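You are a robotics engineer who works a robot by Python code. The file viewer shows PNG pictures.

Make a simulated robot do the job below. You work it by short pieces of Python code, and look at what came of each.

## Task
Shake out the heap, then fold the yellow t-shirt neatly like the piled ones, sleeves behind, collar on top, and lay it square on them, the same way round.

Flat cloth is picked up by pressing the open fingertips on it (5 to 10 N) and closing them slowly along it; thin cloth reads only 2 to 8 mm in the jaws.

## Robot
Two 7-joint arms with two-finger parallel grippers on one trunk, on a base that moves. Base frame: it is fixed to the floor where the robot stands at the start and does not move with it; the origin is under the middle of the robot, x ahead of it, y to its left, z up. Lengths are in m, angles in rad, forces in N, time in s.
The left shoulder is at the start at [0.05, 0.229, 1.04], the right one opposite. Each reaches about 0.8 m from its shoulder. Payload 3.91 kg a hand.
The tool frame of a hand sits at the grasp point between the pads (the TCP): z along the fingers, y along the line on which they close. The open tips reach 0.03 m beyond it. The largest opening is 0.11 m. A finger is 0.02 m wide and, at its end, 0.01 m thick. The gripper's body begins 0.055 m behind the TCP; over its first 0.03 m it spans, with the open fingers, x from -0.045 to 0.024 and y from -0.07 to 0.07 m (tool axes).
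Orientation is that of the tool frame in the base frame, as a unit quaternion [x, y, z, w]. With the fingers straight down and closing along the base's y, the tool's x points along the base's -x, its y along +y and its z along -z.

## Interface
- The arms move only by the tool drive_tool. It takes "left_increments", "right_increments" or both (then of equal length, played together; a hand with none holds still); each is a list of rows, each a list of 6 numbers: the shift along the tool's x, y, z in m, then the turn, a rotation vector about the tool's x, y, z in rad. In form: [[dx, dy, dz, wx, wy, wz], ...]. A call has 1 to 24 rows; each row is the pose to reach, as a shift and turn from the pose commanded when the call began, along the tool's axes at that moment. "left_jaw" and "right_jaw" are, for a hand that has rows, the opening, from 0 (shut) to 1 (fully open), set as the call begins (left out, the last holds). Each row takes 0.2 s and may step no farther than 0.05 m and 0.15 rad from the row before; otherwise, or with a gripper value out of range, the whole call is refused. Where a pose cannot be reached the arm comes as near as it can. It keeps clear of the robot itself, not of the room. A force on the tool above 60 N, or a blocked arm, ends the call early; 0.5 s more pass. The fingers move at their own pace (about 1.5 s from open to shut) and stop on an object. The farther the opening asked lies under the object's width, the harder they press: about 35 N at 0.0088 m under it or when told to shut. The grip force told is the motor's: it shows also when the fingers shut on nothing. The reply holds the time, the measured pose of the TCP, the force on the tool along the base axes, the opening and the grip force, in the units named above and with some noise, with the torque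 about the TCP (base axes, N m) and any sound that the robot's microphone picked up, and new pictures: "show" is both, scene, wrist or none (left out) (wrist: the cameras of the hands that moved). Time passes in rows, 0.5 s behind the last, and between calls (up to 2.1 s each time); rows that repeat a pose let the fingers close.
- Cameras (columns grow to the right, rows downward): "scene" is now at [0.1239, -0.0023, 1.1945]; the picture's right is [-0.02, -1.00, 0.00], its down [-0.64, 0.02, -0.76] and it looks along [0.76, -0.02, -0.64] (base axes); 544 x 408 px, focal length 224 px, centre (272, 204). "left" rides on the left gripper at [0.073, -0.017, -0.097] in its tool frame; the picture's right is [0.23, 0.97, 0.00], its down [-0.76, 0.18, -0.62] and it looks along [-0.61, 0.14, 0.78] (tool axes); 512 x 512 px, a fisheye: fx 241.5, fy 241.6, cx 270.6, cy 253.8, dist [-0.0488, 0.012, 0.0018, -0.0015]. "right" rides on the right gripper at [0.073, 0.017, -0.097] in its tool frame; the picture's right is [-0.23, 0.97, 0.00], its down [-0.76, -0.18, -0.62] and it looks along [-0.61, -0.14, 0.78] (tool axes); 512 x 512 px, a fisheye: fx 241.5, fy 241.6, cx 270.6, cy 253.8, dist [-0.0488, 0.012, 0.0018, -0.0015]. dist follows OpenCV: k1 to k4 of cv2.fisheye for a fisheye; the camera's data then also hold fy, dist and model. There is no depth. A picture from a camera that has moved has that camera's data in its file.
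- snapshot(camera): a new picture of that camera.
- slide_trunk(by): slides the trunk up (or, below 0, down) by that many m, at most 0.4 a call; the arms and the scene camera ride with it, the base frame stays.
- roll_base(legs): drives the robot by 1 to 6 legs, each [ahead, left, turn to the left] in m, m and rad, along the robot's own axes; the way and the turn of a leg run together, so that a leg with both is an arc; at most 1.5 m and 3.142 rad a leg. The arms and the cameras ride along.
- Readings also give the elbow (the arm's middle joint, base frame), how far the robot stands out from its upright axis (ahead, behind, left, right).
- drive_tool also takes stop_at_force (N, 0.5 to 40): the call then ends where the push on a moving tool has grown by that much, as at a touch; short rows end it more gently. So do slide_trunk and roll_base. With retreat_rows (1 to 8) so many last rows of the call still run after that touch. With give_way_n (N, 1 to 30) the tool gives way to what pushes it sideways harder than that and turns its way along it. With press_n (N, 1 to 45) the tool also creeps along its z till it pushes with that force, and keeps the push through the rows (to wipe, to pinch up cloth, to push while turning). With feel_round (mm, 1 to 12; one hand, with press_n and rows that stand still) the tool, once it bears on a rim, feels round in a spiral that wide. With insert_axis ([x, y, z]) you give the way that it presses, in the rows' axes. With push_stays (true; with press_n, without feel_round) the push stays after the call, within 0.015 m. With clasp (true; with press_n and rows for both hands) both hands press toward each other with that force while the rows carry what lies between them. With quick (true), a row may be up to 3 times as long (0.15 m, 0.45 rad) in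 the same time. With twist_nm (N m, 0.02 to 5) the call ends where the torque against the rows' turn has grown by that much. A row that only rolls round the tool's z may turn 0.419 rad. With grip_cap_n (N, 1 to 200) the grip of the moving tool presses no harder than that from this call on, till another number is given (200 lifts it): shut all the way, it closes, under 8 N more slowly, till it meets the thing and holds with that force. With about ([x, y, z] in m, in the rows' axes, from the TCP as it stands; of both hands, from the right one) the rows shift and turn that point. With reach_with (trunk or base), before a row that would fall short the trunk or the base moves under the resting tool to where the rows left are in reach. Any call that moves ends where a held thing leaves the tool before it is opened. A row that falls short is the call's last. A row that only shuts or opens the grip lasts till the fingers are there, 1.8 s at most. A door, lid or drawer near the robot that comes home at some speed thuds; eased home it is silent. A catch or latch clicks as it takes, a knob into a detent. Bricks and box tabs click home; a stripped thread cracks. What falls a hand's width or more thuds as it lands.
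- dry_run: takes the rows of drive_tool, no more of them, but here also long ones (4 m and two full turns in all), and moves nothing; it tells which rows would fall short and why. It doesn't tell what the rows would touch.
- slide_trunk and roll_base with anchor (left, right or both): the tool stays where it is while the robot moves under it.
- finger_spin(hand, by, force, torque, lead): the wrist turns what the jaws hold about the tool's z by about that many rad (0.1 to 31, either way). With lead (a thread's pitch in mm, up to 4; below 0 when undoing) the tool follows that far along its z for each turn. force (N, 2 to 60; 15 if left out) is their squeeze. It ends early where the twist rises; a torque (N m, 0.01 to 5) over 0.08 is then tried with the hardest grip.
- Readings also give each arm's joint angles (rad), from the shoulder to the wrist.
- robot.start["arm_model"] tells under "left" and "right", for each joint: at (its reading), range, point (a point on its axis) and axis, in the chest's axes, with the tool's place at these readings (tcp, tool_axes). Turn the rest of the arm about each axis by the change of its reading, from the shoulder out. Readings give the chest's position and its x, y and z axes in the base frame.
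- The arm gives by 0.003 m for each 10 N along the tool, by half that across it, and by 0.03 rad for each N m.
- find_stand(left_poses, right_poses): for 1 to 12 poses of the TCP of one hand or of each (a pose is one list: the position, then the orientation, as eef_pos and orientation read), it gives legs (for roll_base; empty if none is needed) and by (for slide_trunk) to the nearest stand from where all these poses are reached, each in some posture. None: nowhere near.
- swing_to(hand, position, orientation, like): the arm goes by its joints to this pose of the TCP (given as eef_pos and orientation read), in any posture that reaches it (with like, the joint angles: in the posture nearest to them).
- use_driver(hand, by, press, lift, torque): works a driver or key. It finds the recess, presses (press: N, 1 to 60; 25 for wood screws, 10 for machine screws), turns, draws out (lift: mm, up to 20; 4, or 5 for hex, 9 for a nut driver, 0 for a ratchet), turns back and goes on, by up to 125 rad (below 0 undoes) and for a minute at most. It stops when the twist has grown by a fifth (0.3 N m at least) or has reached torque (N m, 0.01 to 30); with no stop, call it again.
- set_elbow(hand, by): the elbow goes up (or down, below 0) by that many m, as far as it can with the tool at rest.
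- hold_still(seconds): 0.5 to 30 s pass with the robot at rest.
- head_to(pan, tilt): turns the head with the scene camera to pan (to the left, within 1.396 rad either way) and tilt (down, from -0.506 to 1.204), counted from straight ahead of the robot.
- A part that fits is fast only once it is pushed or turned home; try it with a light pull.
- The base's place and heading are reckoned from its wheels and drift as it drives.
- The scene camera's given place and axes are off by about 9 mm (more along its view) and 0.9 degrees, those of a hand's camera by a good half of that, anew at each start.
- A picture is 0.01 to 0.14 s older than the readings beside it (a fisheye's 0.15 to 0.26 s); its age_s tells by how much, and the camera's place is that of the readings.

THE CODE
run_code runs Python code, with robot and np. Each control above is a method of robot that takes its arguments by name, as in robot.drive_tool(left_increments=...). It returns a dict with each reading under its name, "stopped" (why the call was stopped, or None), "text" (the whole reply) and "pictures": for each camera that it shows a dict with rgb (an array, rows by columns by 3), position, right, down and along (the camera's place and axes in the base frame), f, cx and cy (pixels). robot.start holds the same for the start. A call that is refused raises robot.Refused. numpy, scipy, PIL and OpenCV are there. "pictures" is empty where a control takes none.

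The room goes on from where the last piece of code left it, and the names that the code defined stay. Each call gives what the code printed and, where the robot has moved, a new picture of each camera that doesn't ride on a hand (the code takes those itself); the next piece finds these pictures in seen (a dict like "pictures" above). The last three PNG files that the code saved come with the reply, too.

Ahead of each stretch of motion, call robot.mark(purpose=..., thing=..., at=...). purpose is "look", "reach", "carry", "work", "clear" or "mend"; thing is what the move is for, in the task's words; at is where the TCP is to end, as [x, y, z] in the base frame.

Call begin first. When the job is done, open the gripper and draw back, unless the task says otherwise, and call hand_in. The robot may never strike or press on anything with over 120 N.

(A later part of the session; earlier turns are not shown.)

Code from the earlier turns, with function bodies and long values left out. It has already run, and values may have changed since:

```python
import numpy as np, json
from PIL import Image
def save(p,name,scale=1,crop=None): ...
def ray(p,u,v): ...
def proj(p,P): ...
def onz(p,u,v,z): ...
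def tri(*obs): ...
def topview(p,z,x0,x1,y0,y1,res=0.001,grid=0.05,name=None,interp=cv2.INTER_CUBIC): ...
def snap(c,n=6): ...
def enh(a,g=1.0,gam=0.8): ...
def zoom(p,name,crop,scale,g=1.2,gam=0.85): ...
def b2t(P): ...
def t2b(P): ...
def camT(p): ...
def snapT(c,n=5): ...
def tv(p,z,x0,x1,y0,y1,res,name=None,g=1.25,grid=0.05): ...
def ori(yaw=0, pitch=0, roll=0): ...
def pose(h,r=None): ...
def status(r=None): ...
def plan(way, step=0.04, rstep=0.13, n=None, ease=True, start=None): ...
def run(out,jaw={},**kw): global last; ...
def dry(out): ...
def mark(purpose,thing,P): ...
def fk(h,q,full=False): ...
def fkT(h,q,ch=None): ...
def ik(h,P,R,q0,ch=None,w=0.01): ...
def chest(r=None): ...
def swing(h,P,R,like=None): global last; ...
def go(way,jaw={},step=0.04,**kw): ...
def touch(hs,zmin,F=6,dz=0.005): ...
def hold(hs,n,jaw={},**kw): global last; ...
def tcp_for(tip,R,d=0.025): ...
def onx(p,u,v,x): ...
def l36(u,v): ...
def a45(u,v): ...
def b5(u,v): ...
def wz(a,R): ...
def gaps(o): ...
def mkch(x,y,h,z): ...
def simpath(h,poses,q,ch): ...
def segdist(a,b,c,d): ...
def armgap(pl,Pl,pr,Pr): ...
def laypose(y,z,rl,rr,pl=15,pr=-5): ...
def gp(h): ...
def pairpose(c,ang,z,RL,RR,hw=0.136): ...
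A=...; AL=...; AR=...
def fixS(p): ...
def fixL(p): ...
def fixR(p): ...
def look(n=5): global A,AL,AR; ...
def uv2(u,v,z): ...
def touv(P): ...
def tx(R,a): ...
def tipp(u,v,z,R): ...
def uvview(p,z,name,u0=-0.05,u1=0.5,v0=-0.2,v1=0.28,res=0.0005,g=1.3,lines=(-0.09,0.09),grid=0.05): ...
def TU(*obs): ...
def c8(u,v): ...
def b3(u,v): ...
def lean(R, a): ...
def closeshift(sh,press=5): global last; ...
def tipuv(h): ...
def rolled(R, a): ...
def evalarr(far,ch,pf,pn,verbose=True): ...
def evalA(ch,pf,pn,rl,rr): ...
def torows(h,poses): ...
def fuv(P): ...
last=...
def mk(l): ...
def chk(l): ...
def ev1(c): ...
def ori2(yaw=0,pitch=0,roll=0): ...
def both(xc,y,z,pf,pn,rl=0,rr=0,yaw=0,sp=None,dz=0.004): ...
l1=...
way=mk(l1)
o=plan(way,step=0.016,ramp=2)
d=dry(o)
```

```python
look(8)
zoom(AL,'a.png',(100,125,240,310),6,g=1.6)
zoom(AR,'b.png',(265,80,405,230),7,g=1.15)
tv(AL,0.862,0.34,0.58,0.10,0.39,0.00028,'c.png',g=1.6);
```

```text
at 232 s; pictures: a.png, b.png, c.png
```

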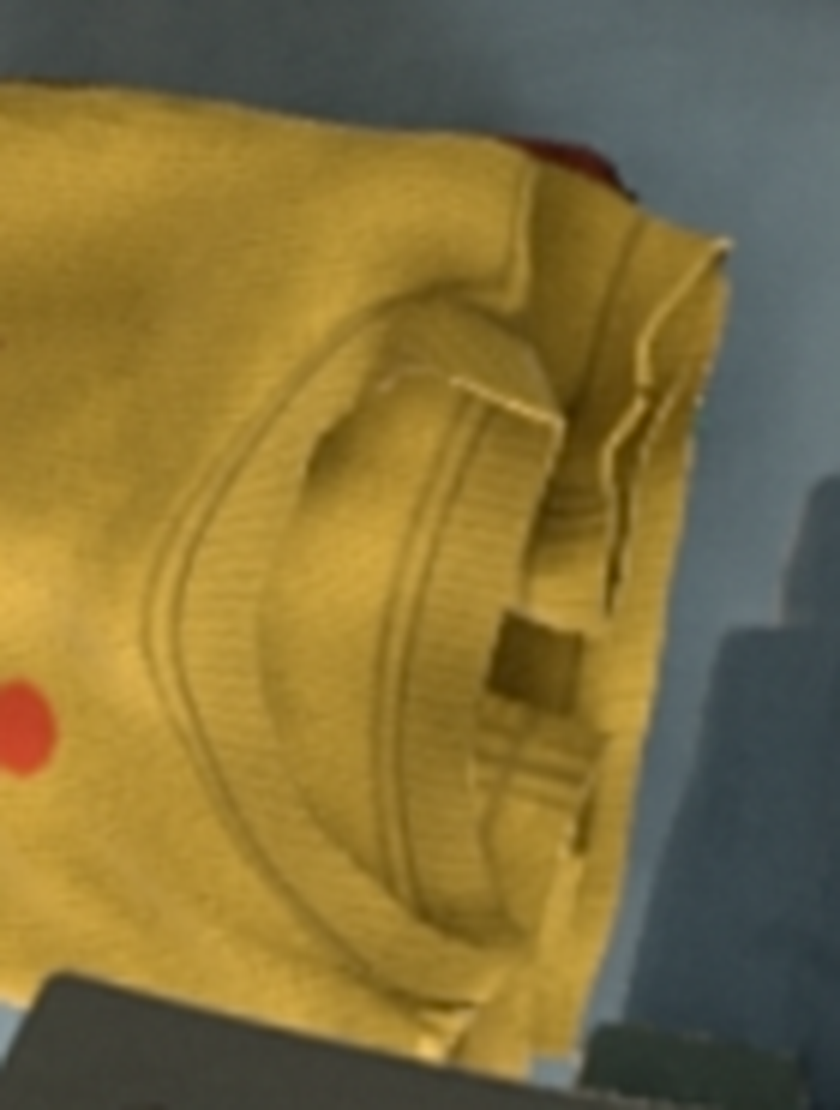

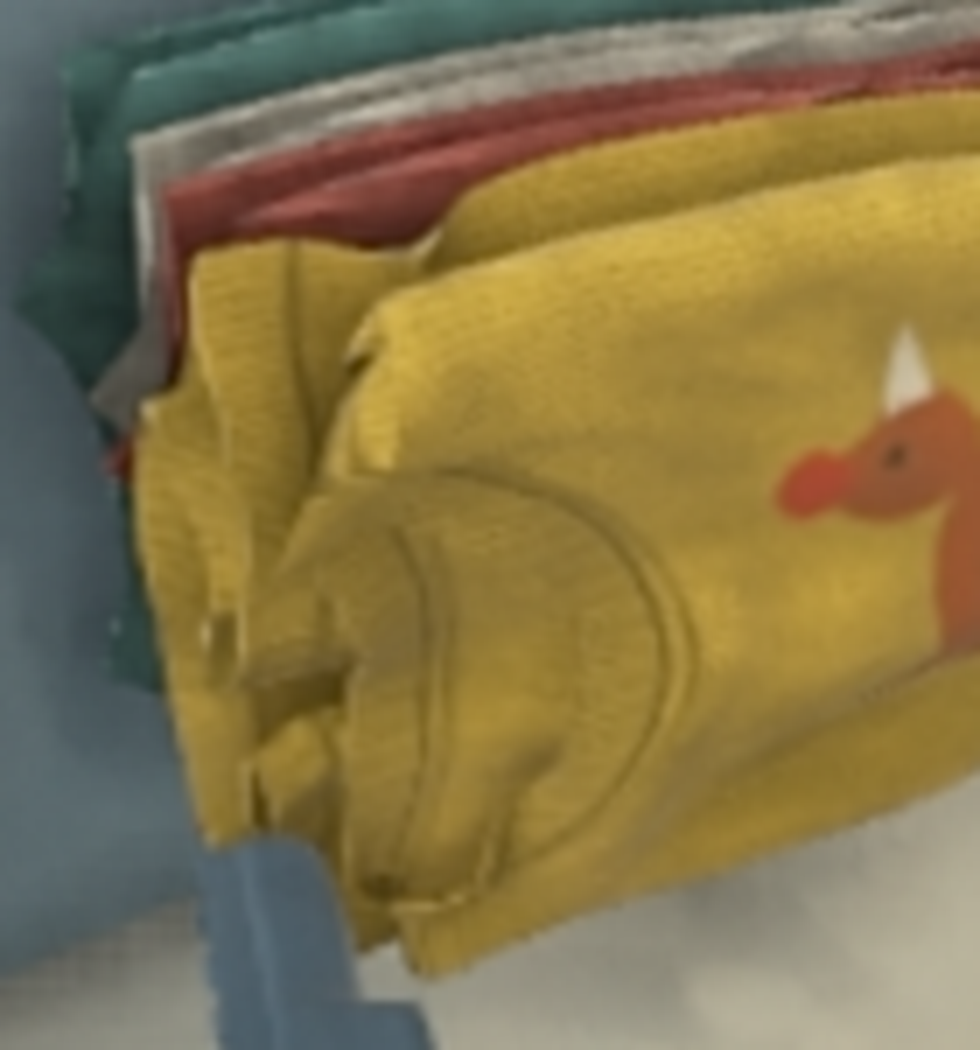

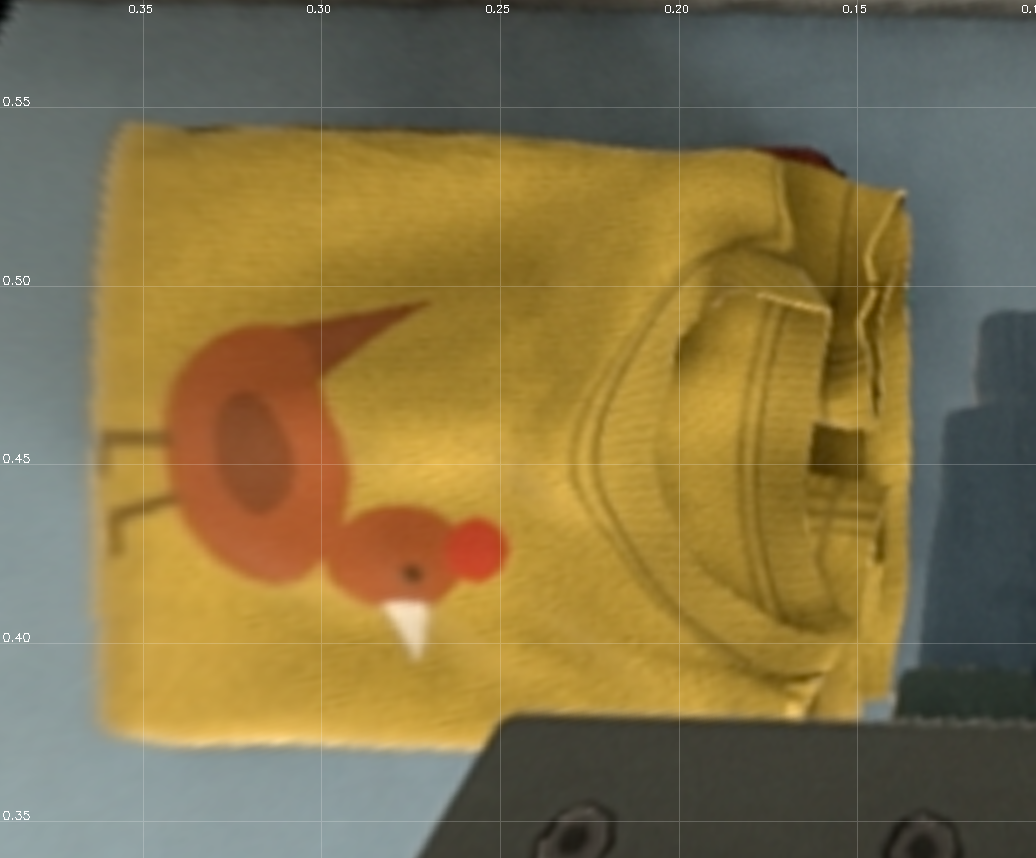

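```python
def fromtv(p,z,px,py,x1=0.58,y1=0.39,res=0.00028): return proj(p,np.array([x1-py*res,y1-px*res,z]))
L=lambda px,py: tuple(fromtv(AL,0.862,px,py))
Rp=lambda px,py: (265+px/7,80+py/7)
S=lambda px,py: (135+px/9,175+py/9)
for n,obs in [('eye',[(AL,*L(412,573)),(AR,*Rp(897,456)),(A,*S(520,372))]),
              ('beak',[(AL,*L(417,660)),(AR,*Rp(908,322)),(A,*S(507,446))]),
              ('comb',[(AL,*L(477,550)),(AR,*Rp(815,487)),(A,*S(578,368))]),
              ('wing',[(AL,*L(252,453)),(A,*S(410,295))]),
              ('neck front',[(AL,*L(594,455)),(AR,*Rp(662,660)),(A,*S(687,305))]),
              ('far shoulder',[(AL,*L(775,160)),(AR,*Rp(425,975)),(A,*S(835,140))]),
              ('far hem',[(AL,*L(903,192)),(A,*S(925,163))]),
              ('near shoulder',[(AR,*Rp(375,310)),(A,*S(825,495))]),
              ('near hem',[(AR,*Rp(195,255)),(A,*S(895,540))]),
              ('near fold',[(AL,*L(105,728)),(A,*S(200,525))]),
              ('far fold',[(AL,*L(122,126)),(A,*S(328,175))])]:
    X,e=tri(*obs); print(n,X.round(3),e)
zoom(AR,'b.png',(250,50,470,240),5,g=1.15)
```

```text
eye [0.426 0.262 0.88 ] [0.0009, 0.0016, 0.0009]
beak [0.401 0.264 0.874] [0.0011, 0.0014, 0.0003]
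comb [0.431 0.246 0.876] [0.0016, 0.0012, 0.0004]
wing [0.458 0.298 0.888] [0.001, 0.001]
neck front [0.456 0.214 0.879] [0.002, 0.002, 0.0021]
far shoulder [0.533 0.167 0.879] [0.0022, 0.0021, 0.0013]
far hem [0.525 0.136 0.873] [0.0006, 0.0006]
near shoulder [0.374 0.168 0.868] [0.0001, 0.0001]
near hem [0.364 0.148 0.857] [0.0002, 0.0002]
near fold [0.381 0.351 0.872] [0.0004, 0.0004]
far fold [0.543 0.345 0.874] [0.0006, 0.0006]
at 232 s; pictures: b.png
```

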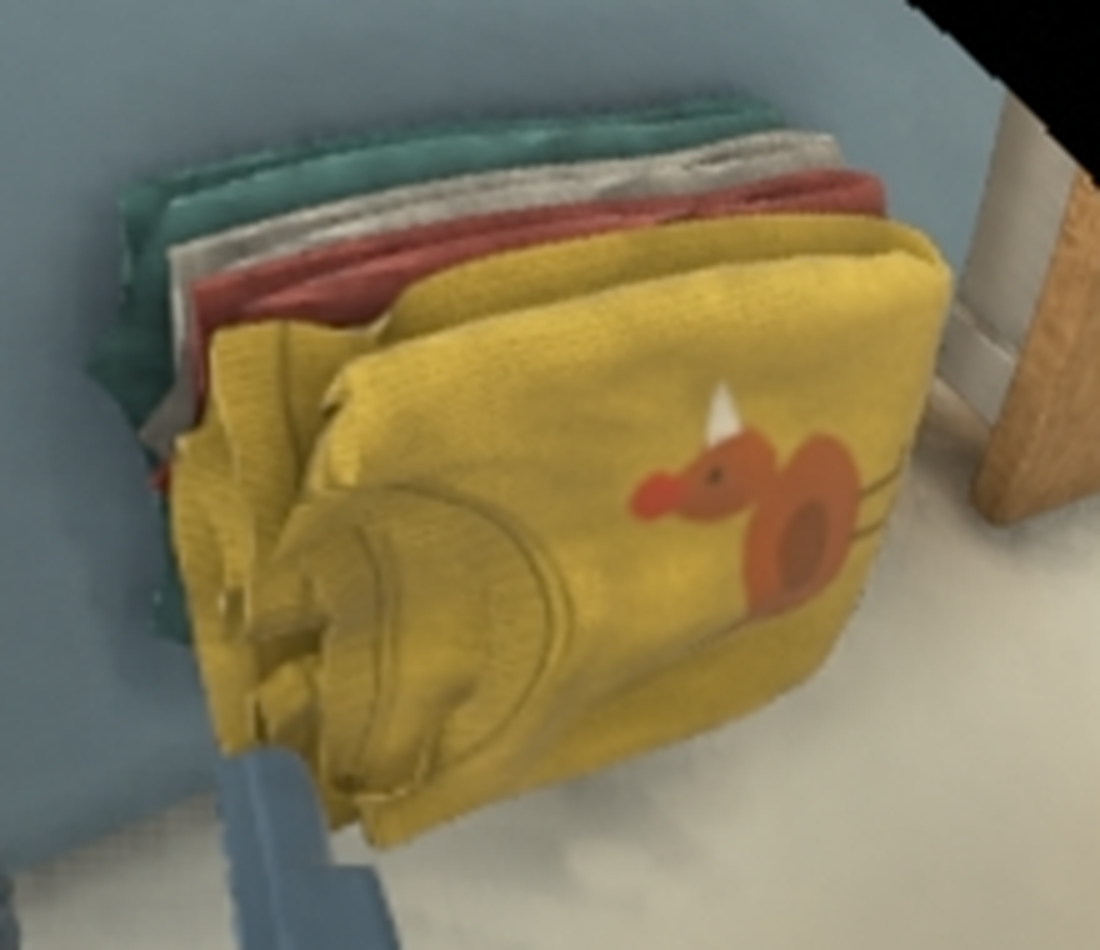

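```python
way={'left':[((0.42,0.17,1.02),ori2(175,20,-2)),((0.25,0.31,1.03),ori2(165,10,0))],
     'right':[((0.27,-0.02,1.01),ori2(0,20,8)),((0.20,-0.12,1.03),ori2(0,12,0))]}
o=plan(way,step=0.04); d=dry(o)
ql=np.array(last['left_joint angles']); qr=np.array(last['right_joint angles']); ch=chest()
sl=simpath('left',o['left'],ql,ch); sr=simpath('right',o['right'],qr,ch)
g=[round(armgap(sl[i][2],o['left'][i][0],sr[i][2],o['right'][i][0]),3) for i in range(len(sl))]; print(g)
if 'every row' in d['text'] and min(g)>0.11:
    mark('clear','yellow t-shirt',way['left'][-1][0])
    run(o,jaw={'left':1.0,'right':1.0}); status()
    look(8)
    zoom(A,'a.png',(135,170,265,265),8)
    zoom(AL,'b.png',(0,0,512,512),2)
    zoom(AR,'c.png',(0,0,512,512),2)
```

```text
dry(10 rows): every row is in reach
[np.float64(0.129), np.float64(0.167), np.float64(0.207), np.float64(0.244), np.float64(0.28), np.float64(0.315), np.float64(0.35), np.float64(0.384), np.float64(0.417), np.float64(0.433)]
t 234.6 stopped None chest z 1.1803
  left [0.2501 0.31   1.0294] z [ 0.18 -0.   -0.98] y [-0.25 -0.97 -0.04] F [ 0.  -0.1 -0.2] w 0.1095 g 0.1 elb [0.08 0.58 1.19] q [1.632, 0.981, -1.515, 2.128, -1.646, 1.573, 0.908]
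  right [ 0.2007 -0.1198  1.0315] z [ 0.2  -0.   -0.98] y [ 0.  1. -0.] F [ 0.3 -0.5  0.2] w 0.1095 g 0.0 elb [ 0.02 -0.38  1.28] q [2.225, 1.002, -2.162, 2.295, -1.522, 1.262, -1.95]
  > left joints allow a turn about the tool's z of: [3.84, -2.094]
  > right joints allow a turn about the tool's z of: [4.887, -1.047]
at 235 s; pictures: scene, a.png, b.png, c.png
```

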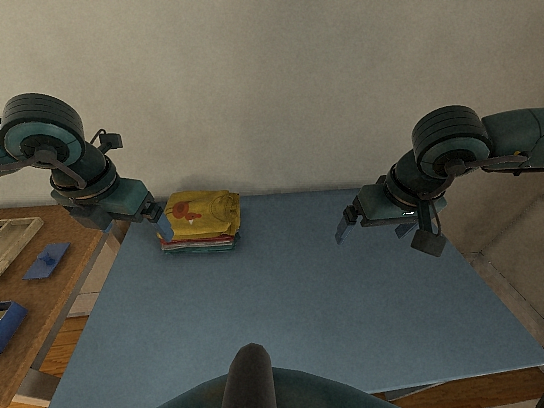

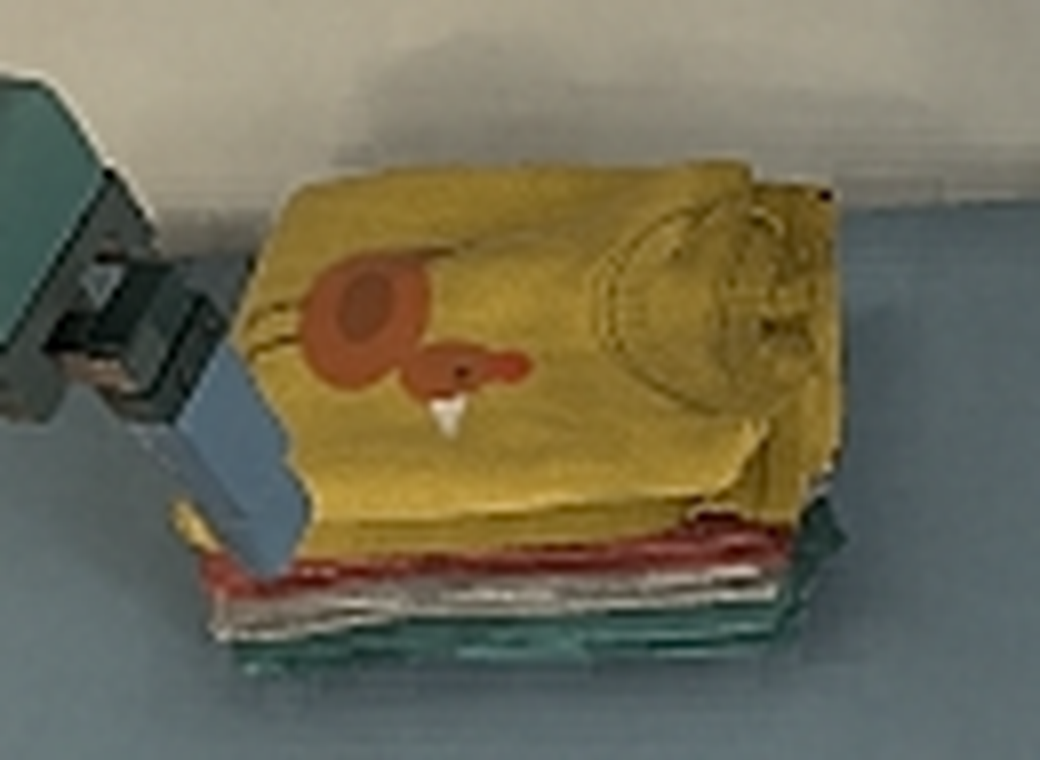

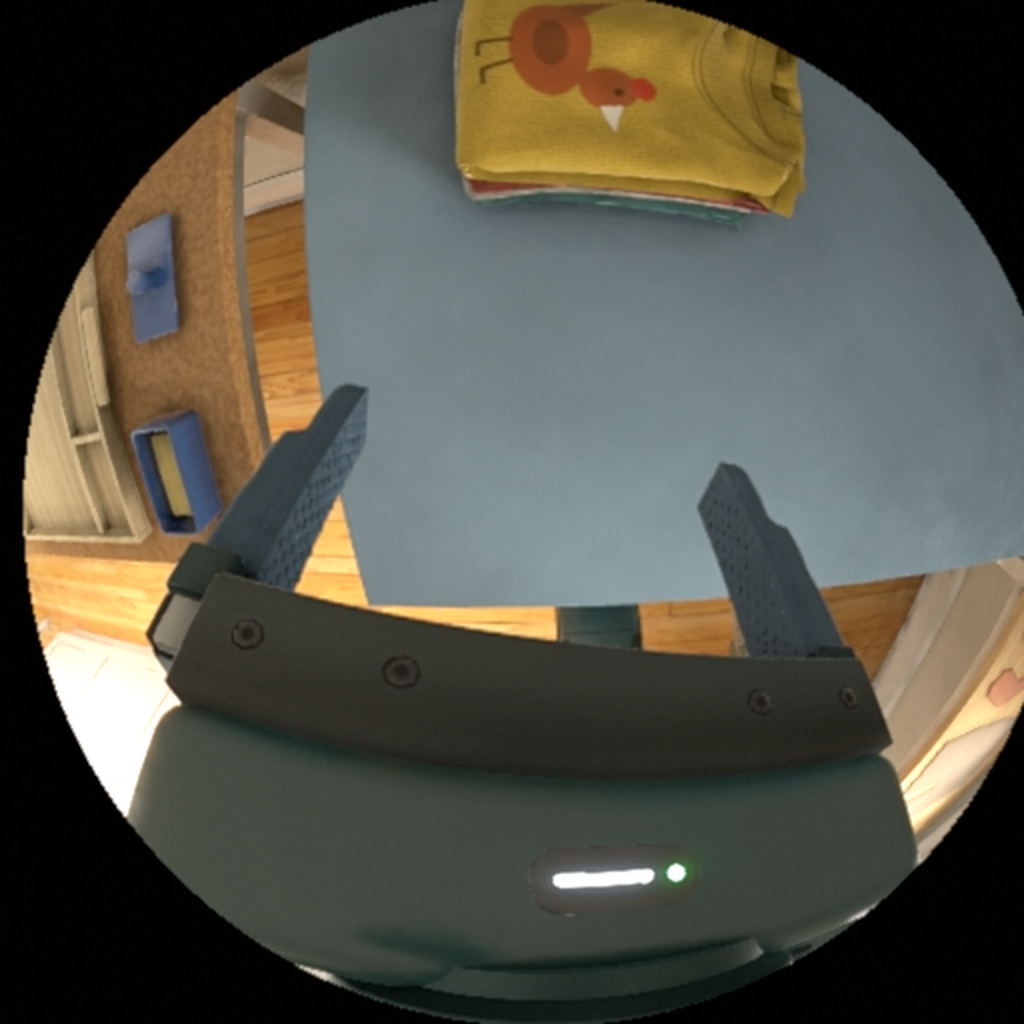

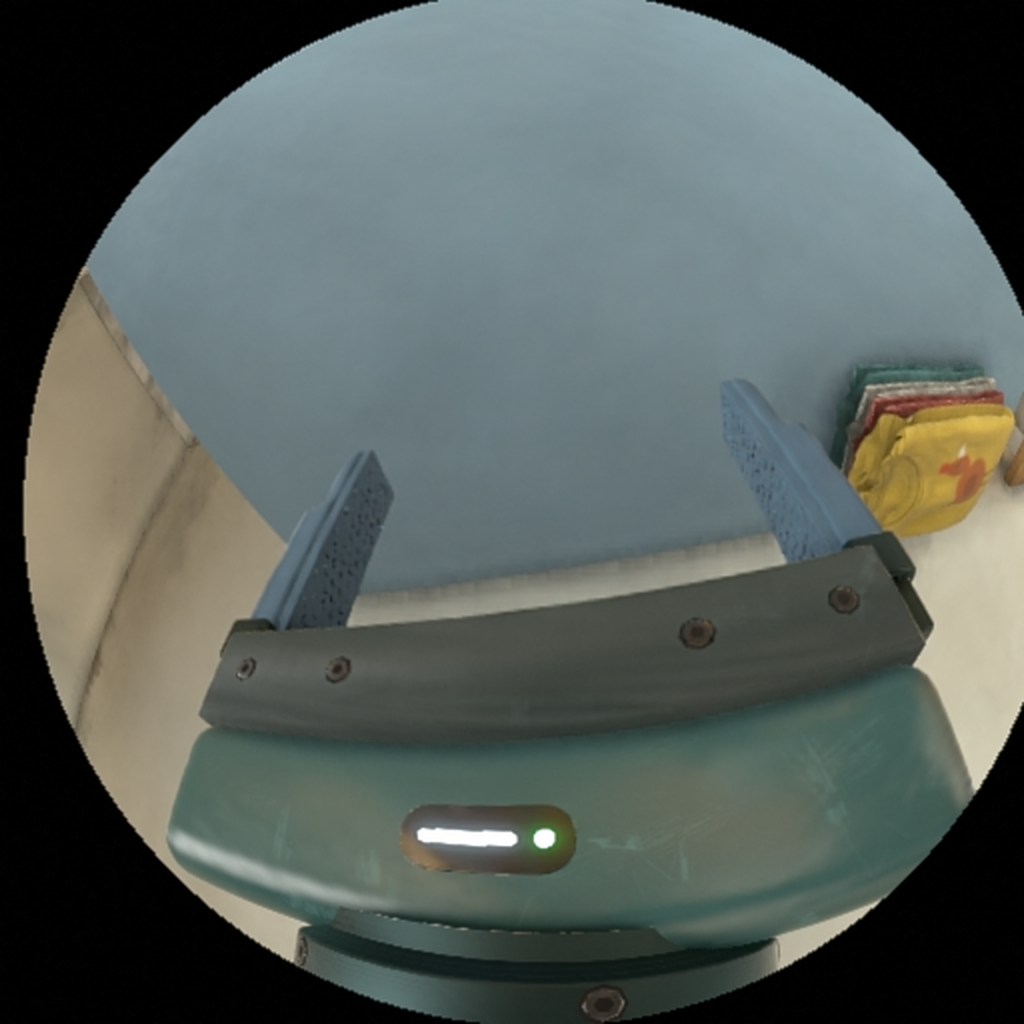

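Request:
hand_in()

```text
Handed in.
```

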